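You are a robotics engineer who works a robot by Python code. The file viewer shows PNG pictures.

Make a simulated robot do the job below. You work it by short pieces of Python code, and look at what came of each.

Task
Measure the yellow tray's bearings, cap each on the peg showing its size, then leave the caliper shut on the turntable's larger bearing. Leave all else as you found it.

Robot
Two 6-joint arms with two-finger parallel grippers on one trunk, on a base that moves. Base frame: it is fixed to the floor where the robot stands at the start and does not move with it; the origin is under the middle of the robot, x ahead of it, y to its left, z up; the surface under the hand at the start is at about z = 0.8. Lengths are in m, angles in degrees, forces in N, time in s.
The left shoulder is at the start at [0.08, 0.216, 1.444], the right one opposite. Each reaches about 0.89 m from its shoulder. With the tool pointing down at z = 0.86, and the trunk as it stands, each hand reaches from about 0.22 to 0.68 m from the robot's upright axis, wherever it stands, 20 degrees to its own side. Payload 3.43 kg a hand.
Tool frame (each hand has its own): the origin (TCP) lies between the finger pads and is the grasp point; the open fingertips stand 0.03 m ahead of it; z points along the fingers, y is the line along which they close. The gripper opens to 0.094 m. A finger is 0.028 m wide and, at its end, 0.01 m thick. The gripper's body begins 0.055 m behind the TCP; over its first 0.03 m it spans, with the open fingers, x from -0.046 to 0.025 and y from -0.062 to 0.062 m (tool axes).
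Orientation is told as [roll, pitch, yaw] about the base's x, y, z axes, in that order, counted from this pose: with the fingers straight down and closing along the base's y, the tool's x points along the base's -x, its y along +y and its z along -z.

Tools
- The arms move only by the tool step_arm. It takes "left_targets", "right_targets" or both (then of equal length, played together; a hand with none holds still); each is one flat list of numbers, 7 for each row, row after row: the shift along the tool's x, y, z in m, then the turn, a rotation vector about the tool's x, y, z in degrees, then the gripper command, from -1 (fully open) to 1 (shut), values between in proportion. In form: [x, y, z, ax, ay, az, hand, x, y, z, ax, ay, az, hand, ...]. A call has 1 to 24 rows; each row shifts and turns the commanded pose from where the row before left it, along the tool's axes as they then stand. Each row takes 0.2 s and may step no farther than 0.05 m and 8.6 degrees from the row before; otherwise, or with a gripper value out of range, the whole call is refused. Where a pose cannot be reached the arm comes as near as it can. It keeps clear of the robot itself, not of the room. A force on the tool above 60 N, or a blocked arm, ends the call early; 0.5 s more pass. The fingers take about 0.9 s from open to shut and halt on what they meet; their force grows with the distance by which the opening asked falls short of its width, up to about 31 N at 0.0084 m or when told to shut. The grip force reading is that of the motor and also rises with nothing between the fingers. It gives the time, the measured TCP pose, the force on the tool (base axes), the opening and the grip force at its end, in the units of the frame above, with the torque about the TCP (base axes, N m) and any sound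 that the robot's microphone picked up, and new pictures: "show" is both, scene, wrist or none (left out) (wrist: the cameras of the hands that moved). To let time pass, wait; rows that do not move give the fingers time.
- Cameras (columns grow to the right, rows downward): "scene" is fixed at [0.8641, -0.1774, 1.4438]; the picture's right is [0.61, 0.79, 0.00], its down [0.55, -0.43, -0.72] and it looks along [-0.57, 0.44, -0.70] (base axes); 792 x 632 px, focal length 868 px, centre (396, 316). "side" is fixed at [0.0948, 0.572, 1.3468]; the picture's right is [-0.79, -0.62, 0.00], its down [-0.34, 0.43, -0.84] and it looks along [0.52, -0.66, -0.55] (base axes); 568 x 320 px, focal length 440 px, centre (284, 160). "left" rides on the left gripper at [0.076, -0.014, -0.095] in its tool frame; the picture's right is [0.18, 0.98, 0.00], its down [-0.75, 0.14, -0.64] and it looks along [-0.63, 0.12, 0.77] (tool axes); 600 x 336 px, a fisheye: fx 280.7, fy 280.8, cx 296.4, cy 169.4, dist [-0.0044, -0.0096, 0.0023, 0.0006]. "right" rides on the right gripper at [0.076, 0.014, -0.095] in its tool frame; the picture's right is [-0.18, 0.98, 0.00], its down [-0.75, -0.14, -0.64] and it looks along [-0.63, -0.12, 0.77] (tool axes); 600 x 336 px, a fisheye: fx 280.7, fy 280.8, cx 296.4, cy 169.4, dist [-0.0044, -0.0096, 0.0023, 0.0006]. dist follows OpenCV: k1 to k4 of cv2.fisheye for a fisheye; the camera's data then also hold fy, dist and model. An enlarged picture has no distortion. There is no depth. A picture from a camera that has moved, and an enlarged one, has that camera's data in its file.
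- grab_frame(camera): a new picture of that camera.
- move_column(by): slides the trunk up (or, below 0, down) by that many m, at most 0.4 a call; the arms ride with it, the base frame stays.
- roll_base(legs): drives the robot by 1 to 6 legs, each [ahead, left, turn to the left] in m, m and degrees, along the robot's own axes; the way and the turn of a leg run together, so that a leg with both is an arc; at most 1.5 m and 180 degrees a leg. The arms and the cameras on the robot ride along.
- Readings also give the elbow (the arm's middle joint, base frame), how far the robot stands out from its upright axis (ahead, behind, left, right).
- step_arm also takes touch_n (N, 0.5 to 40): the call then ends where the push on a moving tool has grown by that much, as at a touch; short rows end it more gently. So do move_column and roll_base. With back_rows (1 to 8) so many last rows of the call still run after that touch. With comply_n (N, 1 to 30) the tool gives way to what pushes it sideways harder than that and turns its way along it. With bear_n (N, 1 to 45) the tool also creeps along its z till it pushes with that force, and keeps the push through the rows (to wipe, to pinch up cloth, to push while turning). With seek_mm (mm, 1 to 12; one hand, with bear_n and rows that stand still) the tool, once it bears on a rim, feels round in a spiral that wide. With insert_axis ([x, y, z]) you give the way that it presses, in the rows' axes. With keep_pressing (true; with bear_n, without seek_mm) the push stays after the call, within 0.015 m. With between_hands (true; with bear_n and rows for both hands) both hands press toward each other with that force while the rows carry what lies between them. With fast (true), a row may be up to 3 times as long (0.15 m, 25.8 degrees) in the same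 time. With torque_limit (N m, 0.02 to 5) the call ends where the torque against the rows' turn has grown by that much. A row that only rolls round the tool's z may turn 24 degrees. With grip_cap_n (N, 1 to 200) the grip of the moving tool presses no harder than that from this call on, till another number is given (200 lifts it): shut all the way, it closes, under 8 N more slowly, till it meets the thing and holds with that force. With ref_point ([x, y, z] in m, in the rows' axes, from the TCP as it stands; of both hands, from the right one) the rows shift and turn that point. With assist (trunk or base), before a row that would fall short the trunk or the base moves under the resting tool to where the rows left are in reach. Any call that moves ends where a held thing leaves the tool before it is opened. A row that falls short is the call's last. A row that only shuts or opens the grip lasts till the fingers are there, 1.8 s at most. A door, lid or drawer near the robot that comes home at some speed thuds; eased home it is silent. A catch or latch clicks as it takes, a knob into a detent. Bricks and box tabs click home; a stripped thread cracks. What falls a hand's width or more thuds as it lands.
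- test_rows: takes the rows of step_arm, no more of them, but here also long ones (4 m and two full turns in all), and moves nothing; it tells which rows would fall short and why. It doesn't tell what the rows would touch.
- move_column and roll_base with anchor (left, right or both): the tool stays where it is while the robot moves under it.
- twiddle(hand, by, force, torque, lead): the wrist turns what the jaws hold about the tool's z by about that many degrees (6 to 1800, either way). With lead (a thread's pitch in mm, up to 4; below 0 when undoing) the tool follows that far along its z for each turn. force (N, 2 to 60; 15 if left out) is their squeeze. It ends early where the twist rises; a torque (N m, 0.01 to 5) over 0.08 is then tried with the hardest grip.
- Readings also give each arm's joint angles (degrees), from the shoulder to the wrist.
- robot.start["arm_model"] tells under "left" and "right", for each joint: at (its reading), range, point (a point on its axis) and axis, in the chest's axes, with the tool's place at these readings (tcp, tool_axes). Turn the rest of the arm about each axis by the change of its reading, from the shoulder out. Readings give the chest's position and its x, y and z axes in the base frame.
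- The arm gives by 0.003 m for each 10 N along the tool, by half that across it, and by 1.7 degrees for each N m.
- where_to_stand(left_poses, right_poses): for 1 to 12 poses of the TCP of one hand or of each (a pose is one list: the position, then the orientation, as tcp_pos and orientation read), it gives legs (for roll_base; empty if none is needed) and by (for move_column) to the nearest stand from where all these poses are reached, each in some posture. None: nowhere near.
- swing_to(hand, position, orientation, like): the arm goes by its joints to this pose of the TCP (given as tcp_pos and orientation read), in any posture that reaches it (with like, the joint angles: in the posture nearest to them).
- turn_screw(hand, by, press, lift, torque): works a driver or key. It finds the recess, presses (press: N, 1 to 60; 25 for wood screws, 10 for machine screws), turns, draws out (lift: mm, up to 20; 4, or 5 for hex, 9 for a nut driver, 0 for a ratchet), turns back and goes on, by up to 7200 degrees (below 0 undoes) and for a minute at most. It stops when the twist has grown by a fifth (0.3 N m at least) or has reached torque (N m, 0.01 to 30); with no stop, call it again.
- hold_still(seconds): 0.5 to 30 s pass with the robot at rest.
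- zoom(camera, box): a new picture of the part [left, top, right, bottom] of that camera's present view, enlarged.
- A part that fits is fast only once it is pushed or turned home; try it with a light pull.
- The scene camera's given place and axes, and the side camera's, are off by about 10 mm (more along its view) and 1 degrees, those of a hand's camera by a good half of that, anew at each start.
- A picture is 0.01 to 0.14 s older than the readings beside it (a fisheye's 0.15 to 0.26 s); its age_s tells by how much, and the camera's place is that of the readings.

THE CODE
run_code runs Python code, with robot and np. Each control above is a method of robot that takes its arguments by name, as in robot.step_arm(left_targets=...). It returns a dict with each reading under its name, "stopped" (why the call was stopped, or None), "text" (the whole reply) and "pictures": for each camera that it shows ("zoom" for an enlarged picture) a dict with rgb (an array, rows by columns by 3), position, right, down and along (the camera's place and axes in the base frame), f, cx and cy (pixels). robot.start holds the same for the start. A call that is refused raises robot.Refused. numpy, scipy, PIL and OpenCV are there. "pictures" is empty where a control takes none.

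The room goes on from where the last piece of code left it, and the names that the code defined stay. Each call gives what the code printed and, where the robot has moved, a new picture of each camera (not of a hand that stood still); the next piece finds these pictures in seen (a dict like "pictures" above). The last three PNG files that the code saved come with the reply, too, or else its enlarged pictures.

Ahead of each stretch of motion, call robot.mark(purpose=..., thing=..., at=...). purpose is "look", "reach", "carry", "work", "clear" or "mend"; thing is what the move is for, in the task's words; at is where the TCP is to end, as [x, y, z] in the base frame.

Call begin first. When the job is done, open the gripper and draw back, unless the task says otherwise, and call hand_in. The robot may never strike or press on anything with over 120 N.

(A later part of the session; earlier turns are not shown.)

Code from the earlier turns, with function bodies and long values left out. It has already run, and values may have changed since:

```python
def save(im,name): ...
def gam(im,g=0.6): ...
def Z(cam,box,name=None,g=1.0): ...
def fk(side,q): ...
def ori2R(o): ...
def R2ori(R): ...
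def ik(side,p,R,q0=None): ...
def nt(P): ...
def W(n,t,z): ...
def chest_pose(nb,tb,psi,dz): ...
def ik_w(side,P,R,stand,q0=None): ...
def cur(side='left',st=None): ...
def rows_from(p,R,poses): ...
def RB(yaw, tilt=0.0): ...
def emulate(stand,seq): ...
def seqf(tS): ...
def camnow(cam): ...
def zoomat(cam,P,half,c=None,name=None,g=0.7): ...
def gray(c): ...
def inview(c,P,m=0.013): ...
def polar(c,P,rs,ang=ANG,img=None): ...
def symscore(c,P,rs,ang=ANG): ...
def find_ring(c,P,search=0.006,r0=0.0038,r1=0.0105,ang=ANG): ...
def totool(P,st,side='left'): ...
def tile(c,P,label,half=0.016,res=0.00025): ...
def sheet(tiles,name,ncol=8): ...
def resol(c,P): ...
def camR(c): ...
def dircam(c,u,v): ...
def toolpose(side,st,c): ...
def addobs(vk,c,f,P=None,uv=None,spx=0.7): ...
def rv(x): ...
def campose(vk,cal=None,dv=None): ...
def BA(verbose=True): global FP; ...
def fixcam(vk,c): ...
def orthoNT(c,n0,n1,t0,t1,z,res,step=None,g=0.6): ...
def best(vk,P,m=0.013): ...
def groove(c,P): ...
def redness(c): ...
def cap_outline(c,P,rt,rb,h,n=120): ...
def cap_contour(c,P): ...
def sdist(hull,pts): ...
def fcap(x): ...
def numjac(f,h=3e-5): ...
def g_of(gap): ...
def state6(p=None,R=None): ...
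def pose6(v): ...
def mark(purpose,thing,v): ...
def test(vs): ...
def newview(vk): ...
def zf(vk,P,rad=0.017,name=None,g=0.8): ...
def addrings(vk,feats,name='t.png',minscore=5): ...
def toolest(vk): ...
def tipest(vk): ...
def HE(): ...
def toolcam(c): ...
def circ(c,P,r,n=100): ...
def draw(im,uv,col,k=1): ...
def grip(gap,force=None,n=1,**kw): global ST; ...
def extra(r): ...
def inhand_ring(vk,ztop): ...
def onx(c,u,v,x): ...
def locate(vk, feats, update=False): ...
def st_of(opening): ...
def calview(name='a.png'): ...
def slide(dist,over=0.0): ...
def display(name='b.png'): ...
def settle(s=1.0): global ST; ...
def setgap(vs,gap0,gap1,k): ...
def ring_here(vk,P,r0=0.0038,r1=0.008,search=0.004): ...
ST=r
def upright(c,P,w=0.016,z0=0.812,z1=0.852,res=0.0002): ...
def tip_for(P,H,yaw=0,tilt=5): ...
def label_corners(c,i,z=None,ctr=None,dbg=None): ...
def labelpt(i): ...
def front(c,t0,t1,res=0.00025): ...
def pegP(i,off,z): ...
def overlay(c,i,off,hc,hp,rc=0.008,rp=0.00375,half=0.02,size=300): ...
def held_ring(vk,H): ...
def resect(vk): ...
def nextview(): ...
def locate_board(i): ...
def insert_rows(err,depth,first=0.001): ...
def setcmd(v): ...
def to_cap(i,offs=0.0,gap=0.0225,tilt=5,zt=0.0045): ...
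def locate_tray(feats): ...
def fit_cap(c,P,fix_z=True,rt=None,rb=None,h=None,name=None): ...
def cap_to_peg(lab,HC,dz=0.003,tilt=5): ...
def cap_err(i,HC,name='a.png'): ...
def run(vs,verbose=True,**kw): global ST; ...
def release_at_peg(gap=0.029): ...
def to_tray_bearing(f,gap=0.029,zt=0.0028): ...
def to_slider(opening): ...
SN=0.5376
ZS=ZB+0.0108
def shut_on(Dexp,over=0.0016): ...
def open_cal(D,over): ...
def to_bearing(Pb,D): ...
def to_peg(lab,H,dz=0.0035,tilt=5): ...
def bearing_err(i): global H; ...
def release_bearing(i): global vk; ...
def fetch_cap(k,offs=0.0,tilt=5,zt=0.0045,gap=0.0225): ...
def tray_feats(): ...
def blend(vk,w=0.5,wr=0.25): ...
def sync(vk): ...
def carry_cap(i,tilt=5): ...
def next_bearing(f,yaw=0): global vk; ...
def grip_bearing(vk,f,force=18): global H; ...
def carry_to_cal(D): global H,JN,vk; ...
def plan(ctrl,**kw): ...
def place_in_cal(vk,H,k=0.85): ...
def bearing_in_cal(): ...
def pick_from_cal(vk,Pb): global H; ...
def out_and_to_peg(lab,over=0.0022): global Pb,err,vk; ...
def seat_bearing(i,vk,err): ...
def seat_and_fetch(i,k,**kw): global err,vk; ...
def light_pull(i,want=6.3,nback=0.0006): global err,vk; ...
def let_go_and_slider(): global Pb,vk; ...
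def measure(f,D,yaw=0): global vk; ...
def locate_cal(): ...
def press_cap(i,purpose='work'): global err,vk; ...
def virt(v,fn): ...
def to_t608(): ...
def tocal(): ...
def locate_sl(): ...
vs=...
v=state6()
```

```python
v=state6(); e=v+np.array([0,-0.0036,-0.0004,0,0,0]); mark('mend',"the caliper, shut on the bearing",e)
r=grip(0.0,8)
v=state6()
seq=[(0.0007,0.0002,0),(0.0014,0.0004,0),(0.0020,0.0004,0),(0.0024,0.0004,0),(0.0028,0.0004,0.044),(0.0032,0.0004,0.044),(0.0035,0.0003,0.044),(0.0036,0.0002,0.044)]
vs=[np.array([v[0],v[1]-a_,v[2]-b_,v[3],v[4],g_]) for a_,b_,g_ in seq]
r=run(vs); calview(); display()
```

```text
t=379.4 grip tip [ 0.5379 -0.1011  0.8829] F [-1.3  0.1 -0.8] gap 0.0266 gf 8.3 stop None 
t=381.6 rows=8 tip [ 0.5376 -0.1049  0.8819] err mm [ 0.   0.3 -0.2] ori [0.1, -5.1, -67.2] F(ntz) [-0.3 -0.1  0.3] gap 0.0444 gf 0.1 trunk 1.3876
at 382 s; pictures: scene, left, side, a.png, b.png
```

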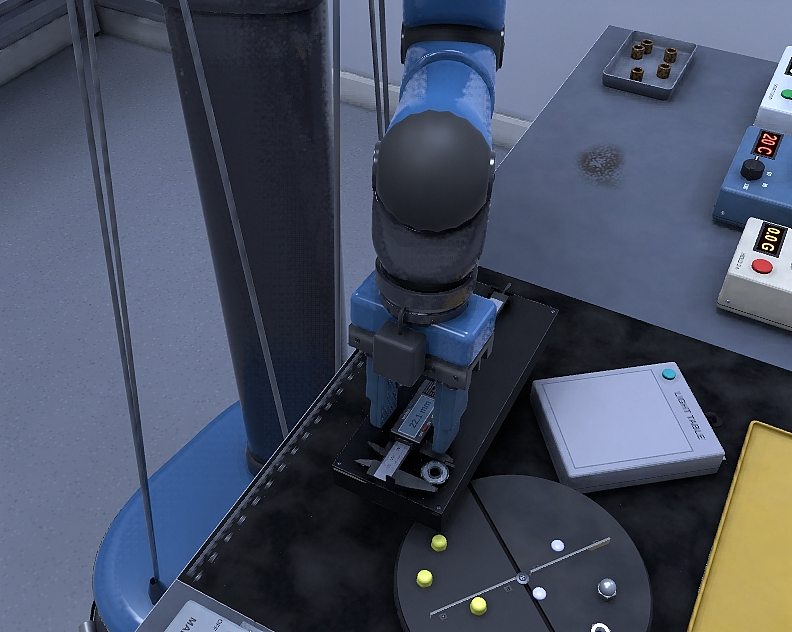

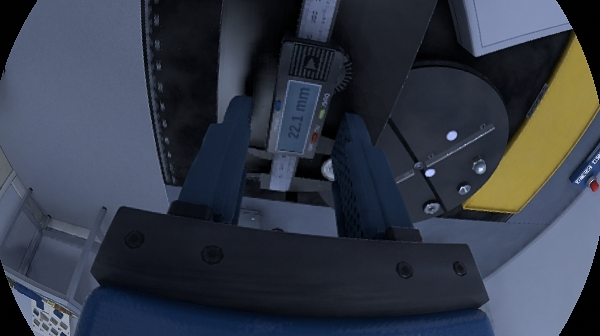

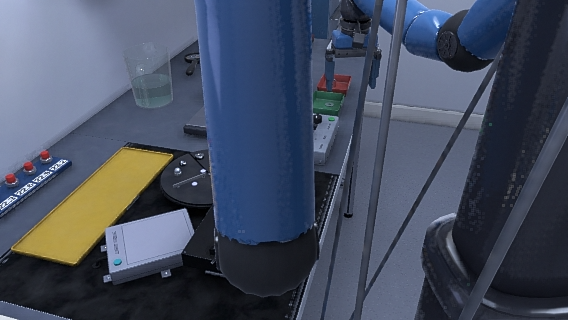

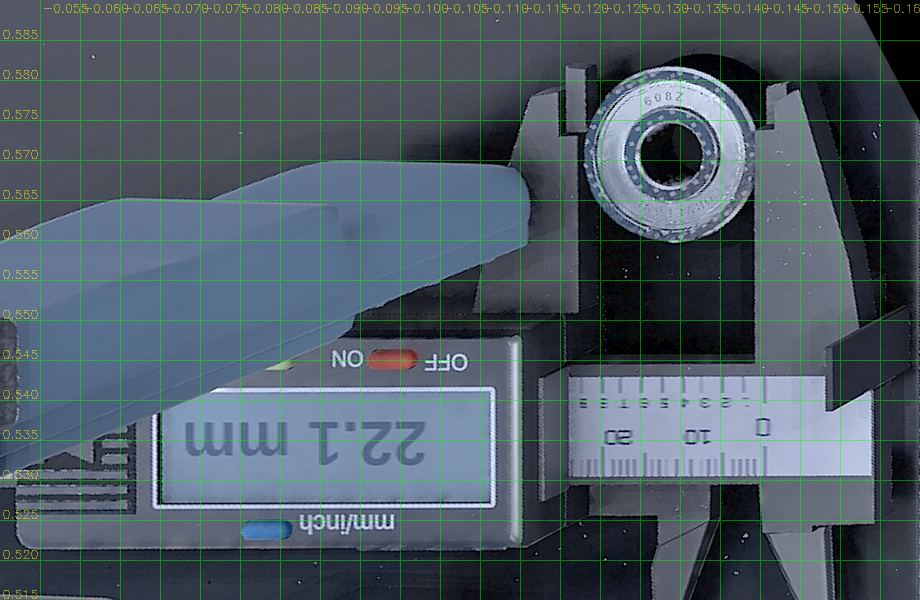

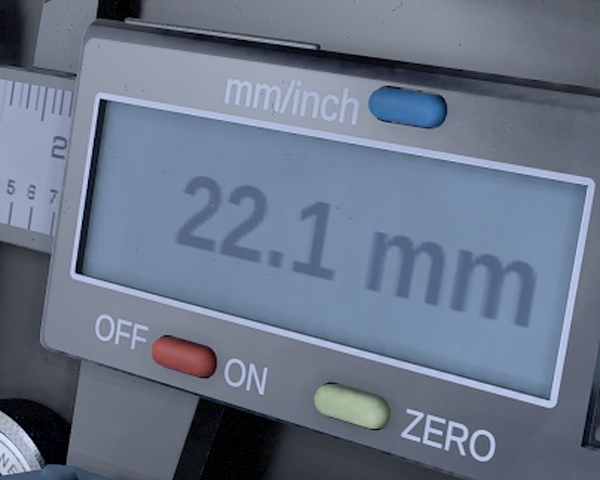

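```python
z=Z('scene',[405,448,465,496],'a.png',0.55)
z=Z('left',[285,135,355,205],'b.png',0.5)
c=fixcam('SC0',Z('scene',[370,420,482,510]))
save(gam(orthoNT(c,0.555,0.586,-0.150,-0.110,0.8785,0.00005,0.005),0.7),'c.png')
```

```text
at 382 s; pictures: a.png, b.png, c.png
```

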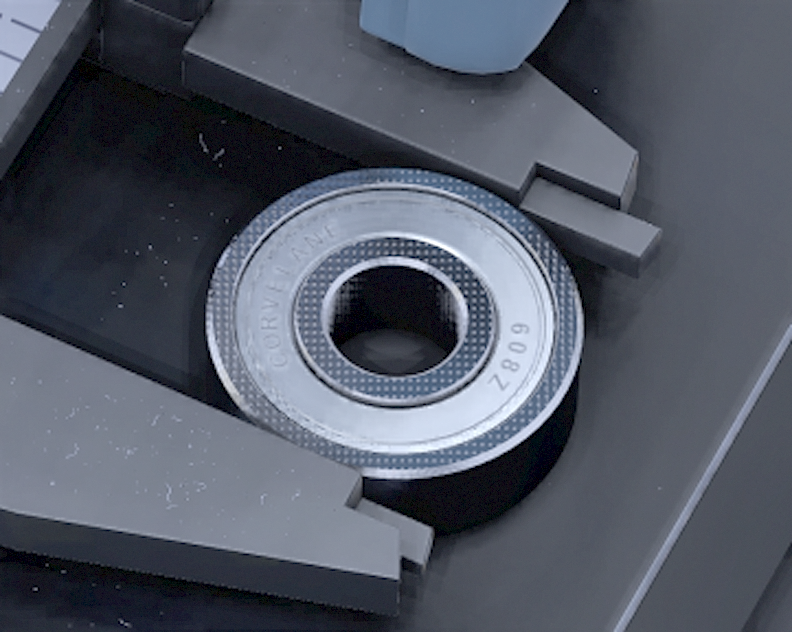

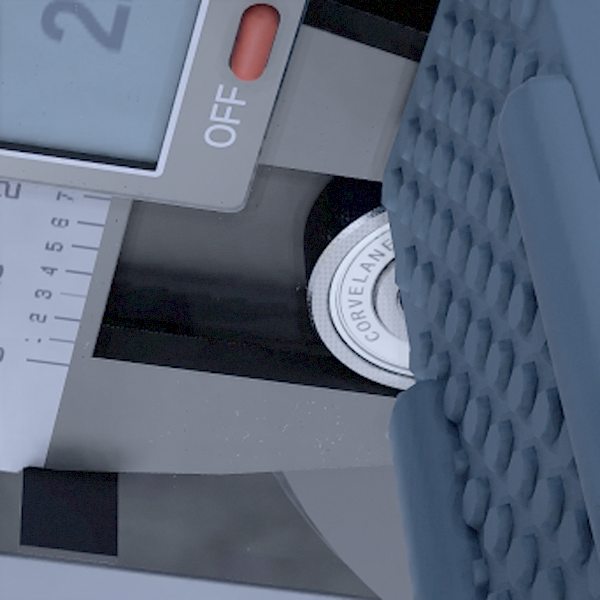

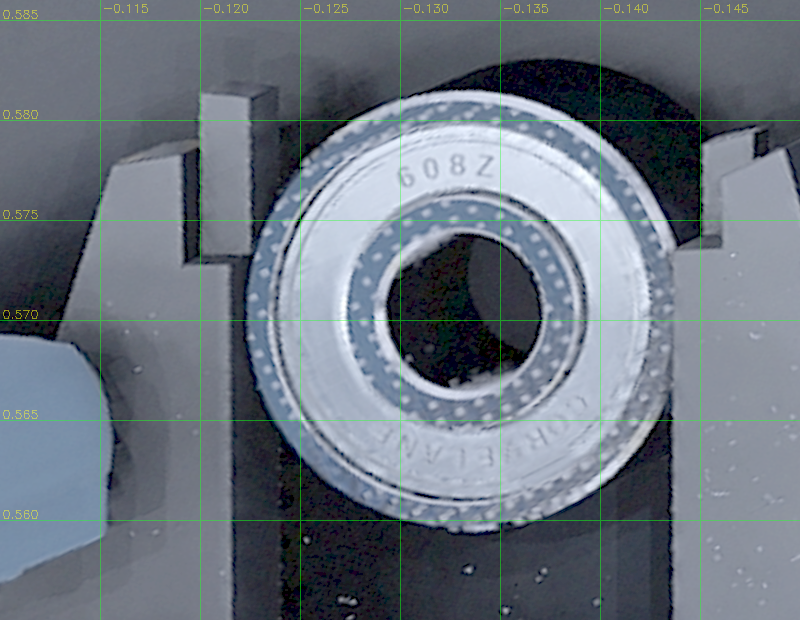

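```python
v=state6(); e=np.array([0.55,-0.09,1.01,-90,5,0.094])
vs=plan([(v[0],v[1],0.91,-90,5,0),(v[0],v[1],0.95,-90,5,0),e],vmax=0.035,acc=0.4)
vs=setgap(vs,0.044,0.094,2); t_=test(vs); print(len(vs),t_)
if 'every row' in t_:
    mark('clear',"the caliper, left shut on the bearing",vs[-1]); r=run(vs,grip_cap_n=200)
    z=Z('scene',[350,365,502,505],'a.png',0.65)
```

```text
9 left hand would fall short: row 3, 4, 5, 6 (row 3: joint 5 at its end (1 is at the shoulder); short by 0.009 m and 0.0 degrees; the last pose is in reach with the trunk moved by 0.1 m; with assist the robot looks for a place from which the rows are in reach)
at 382 s; pictures: scene, side
```

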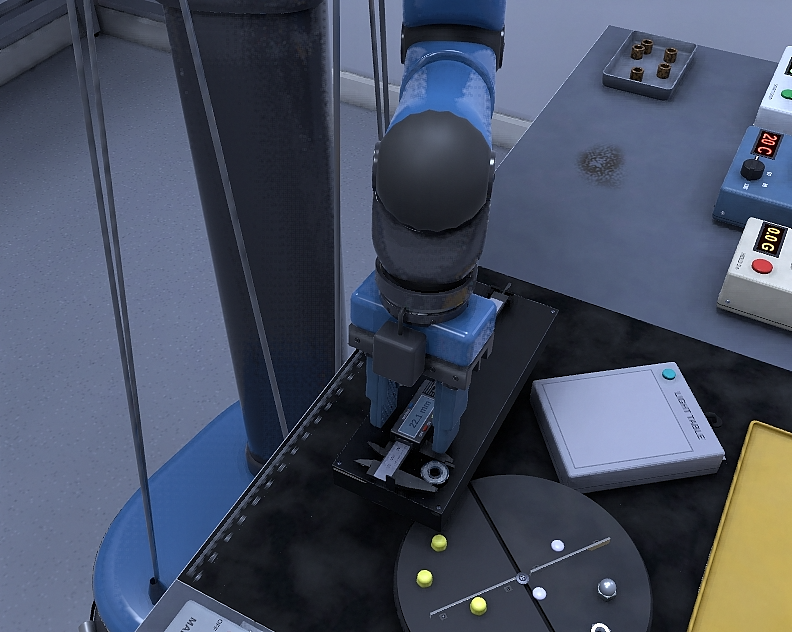

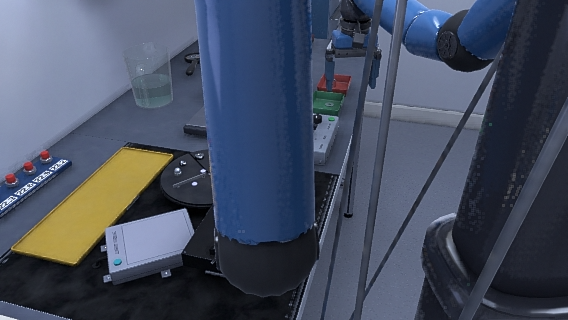

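```python
v=state6()
for e in ([0.56,-0.12,1.00,-90,25,0.094],[0.58,-0.14,0.99,-90,30,0.094],[0.64,-0.13,0.98,-80,25,0.094]):
    e=np.array(e)
    vs=plan([(v[0],v[1],0.905,-90,5,0),(v[0],v[1],0.935,-90,11,0),e],vmax=0.035,acc=0.4)
    vs=setgap(vs,0.044,0.094,2); t_=test(vs); print(len(vs),t_)
    if 'every row' in t_: break
print(np.round(np.array(vs),3))
if 'every row' in t_:
    mark('clear',"the caliper, left shut on the bearing",vs[-1]); r=run(vs,grip_cap_n=200)
    z=Z('scene',[350,365,502,505],'a.png',0.65)
```

```text
8 left hand would fall short: row 4, 5, 6 (row 4: joint 3 at its end (1 is at the shoulder); short by 0.027 m and 5.0 degrees; no clear posture reaches the last pose from here; it does with the base -0.071 m ahead and 0.071 to the left; with assist the robot looks for a place from which the rows are in reach)
9 left hand would fall short: row 4, 5, 6 (row 4: joint 3 at its end (1 is at the shoulder); short by 0.005 m and 1.0 degrees; no clear posture reaches the last pose from here; it does with the base -0.071 m ahead and 0.071 to the left; it does with the tool turned by [27.0, -9.0, 11.0] degrees about the base axes; with assist the robot looks for a place from which the rows are in reach)
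9 every row is in reach
[[  0.538  -0.105   0.893 -90.      5.188   0.044]
 [  0.538  -0.105   0.918 -90.      7.583   0.044]
 [  0.561  -0.111   0.941 -87.713  13.385   0.094]
 [  0.592  -0.118   0.958 -84.731  18.151   0.094]
 [  0.617  -0.124   0.97  -82.243  21.817   0.094]
 [  0.633  -0.128   0.977 -80.657  24.077   0.094]
 [  0.64   -0.13    0.98  -80.     25.      0.094]
 [  0.64   -0.13    0.98  -80.     25.      0.094]
 [  0.64   -0.13    0.98  -80.     25.      0.094]]
t=383.4 rows=9 tip [ 0.6399 -0.1297  0.9802] err mm [-0.1  0.3  0.2] ori [0.1, -25.0, -57.4] F(ntz) [-0.7  0.3 -0.6] gap 0.0938 gf 0.0 trunk 1.3876
at 383 s; pictures: scene, left, side, a.png
```

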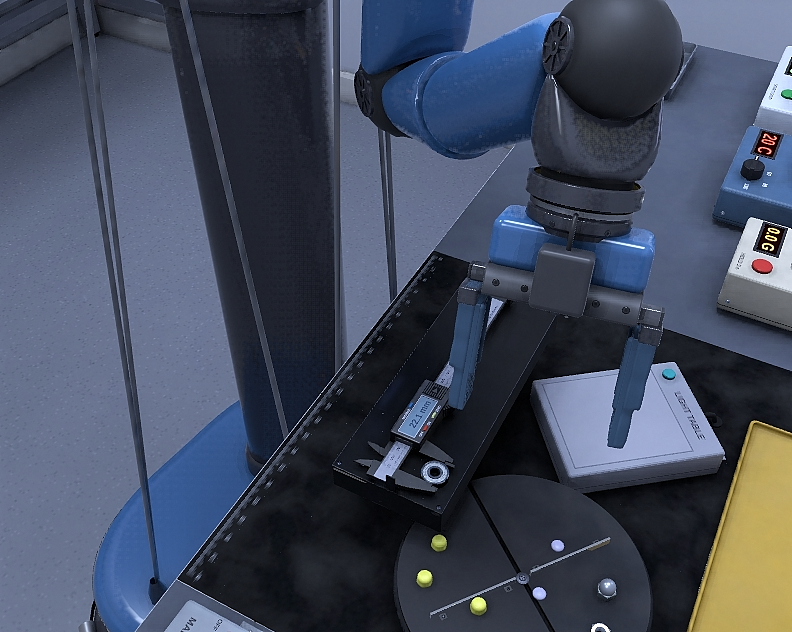

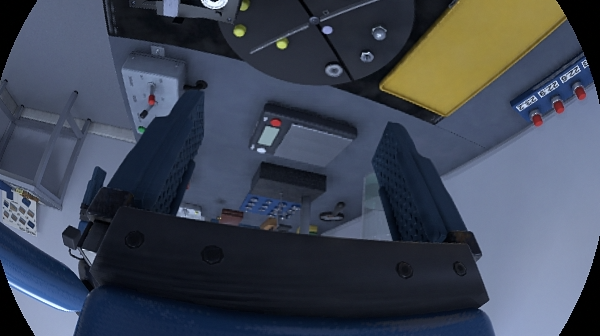

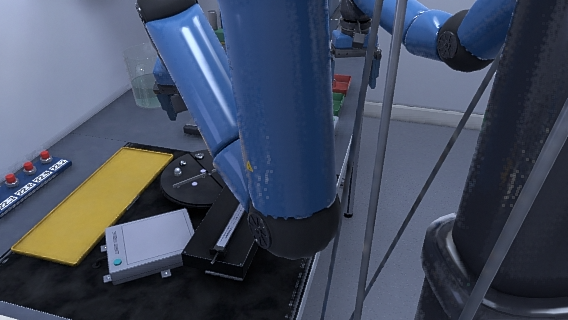

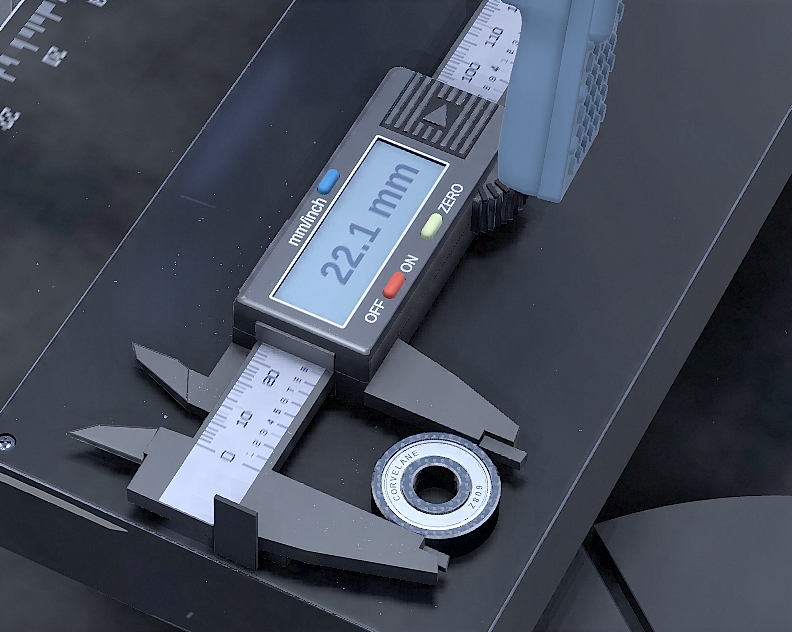

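```python
a0=robot.start['pictures']['scene']['rgb']; a1=robot.grab_frame(camera='scene')['pictures']['scene']['rgb']
save(np.hstack([gam(a0[230:,300:],0.7),gam(a1[230:,300:],0.7)]),'a.png')
z=Z('left',[215,0,425,120],'b.png',0.6)
z=Z('side',[0,135,90,225],'c.png',0.7)
```

```text
at 383 s; pictures: a.png, b.png, c.png
```

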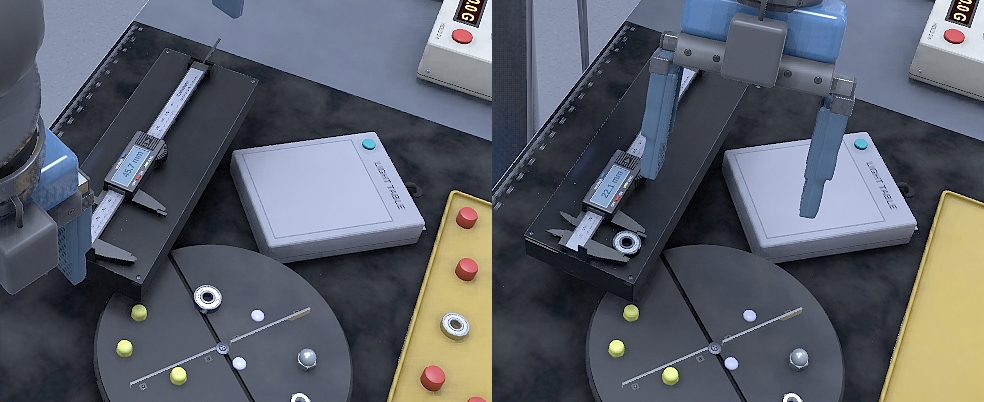

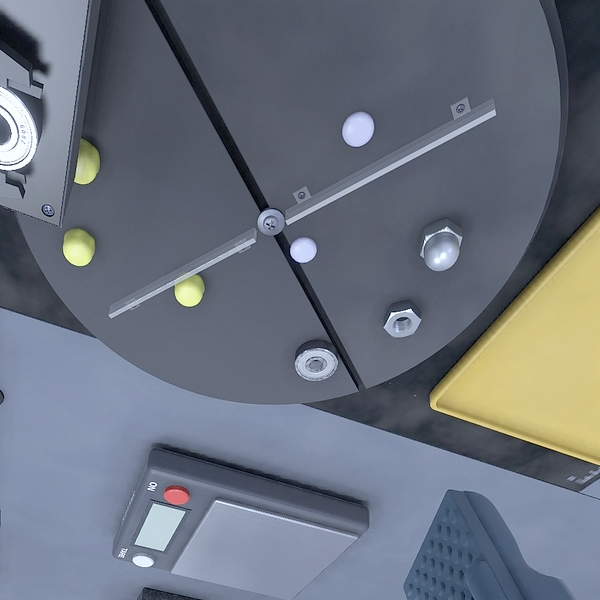

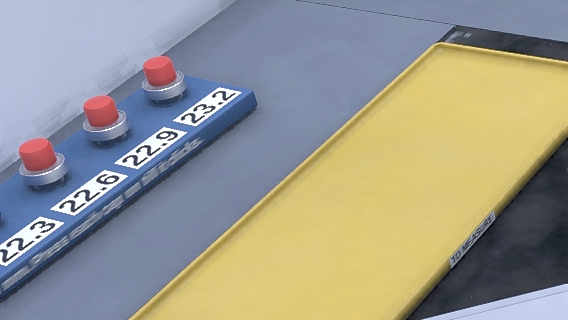

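Request:
hand_in()

```text
Handed in.
```

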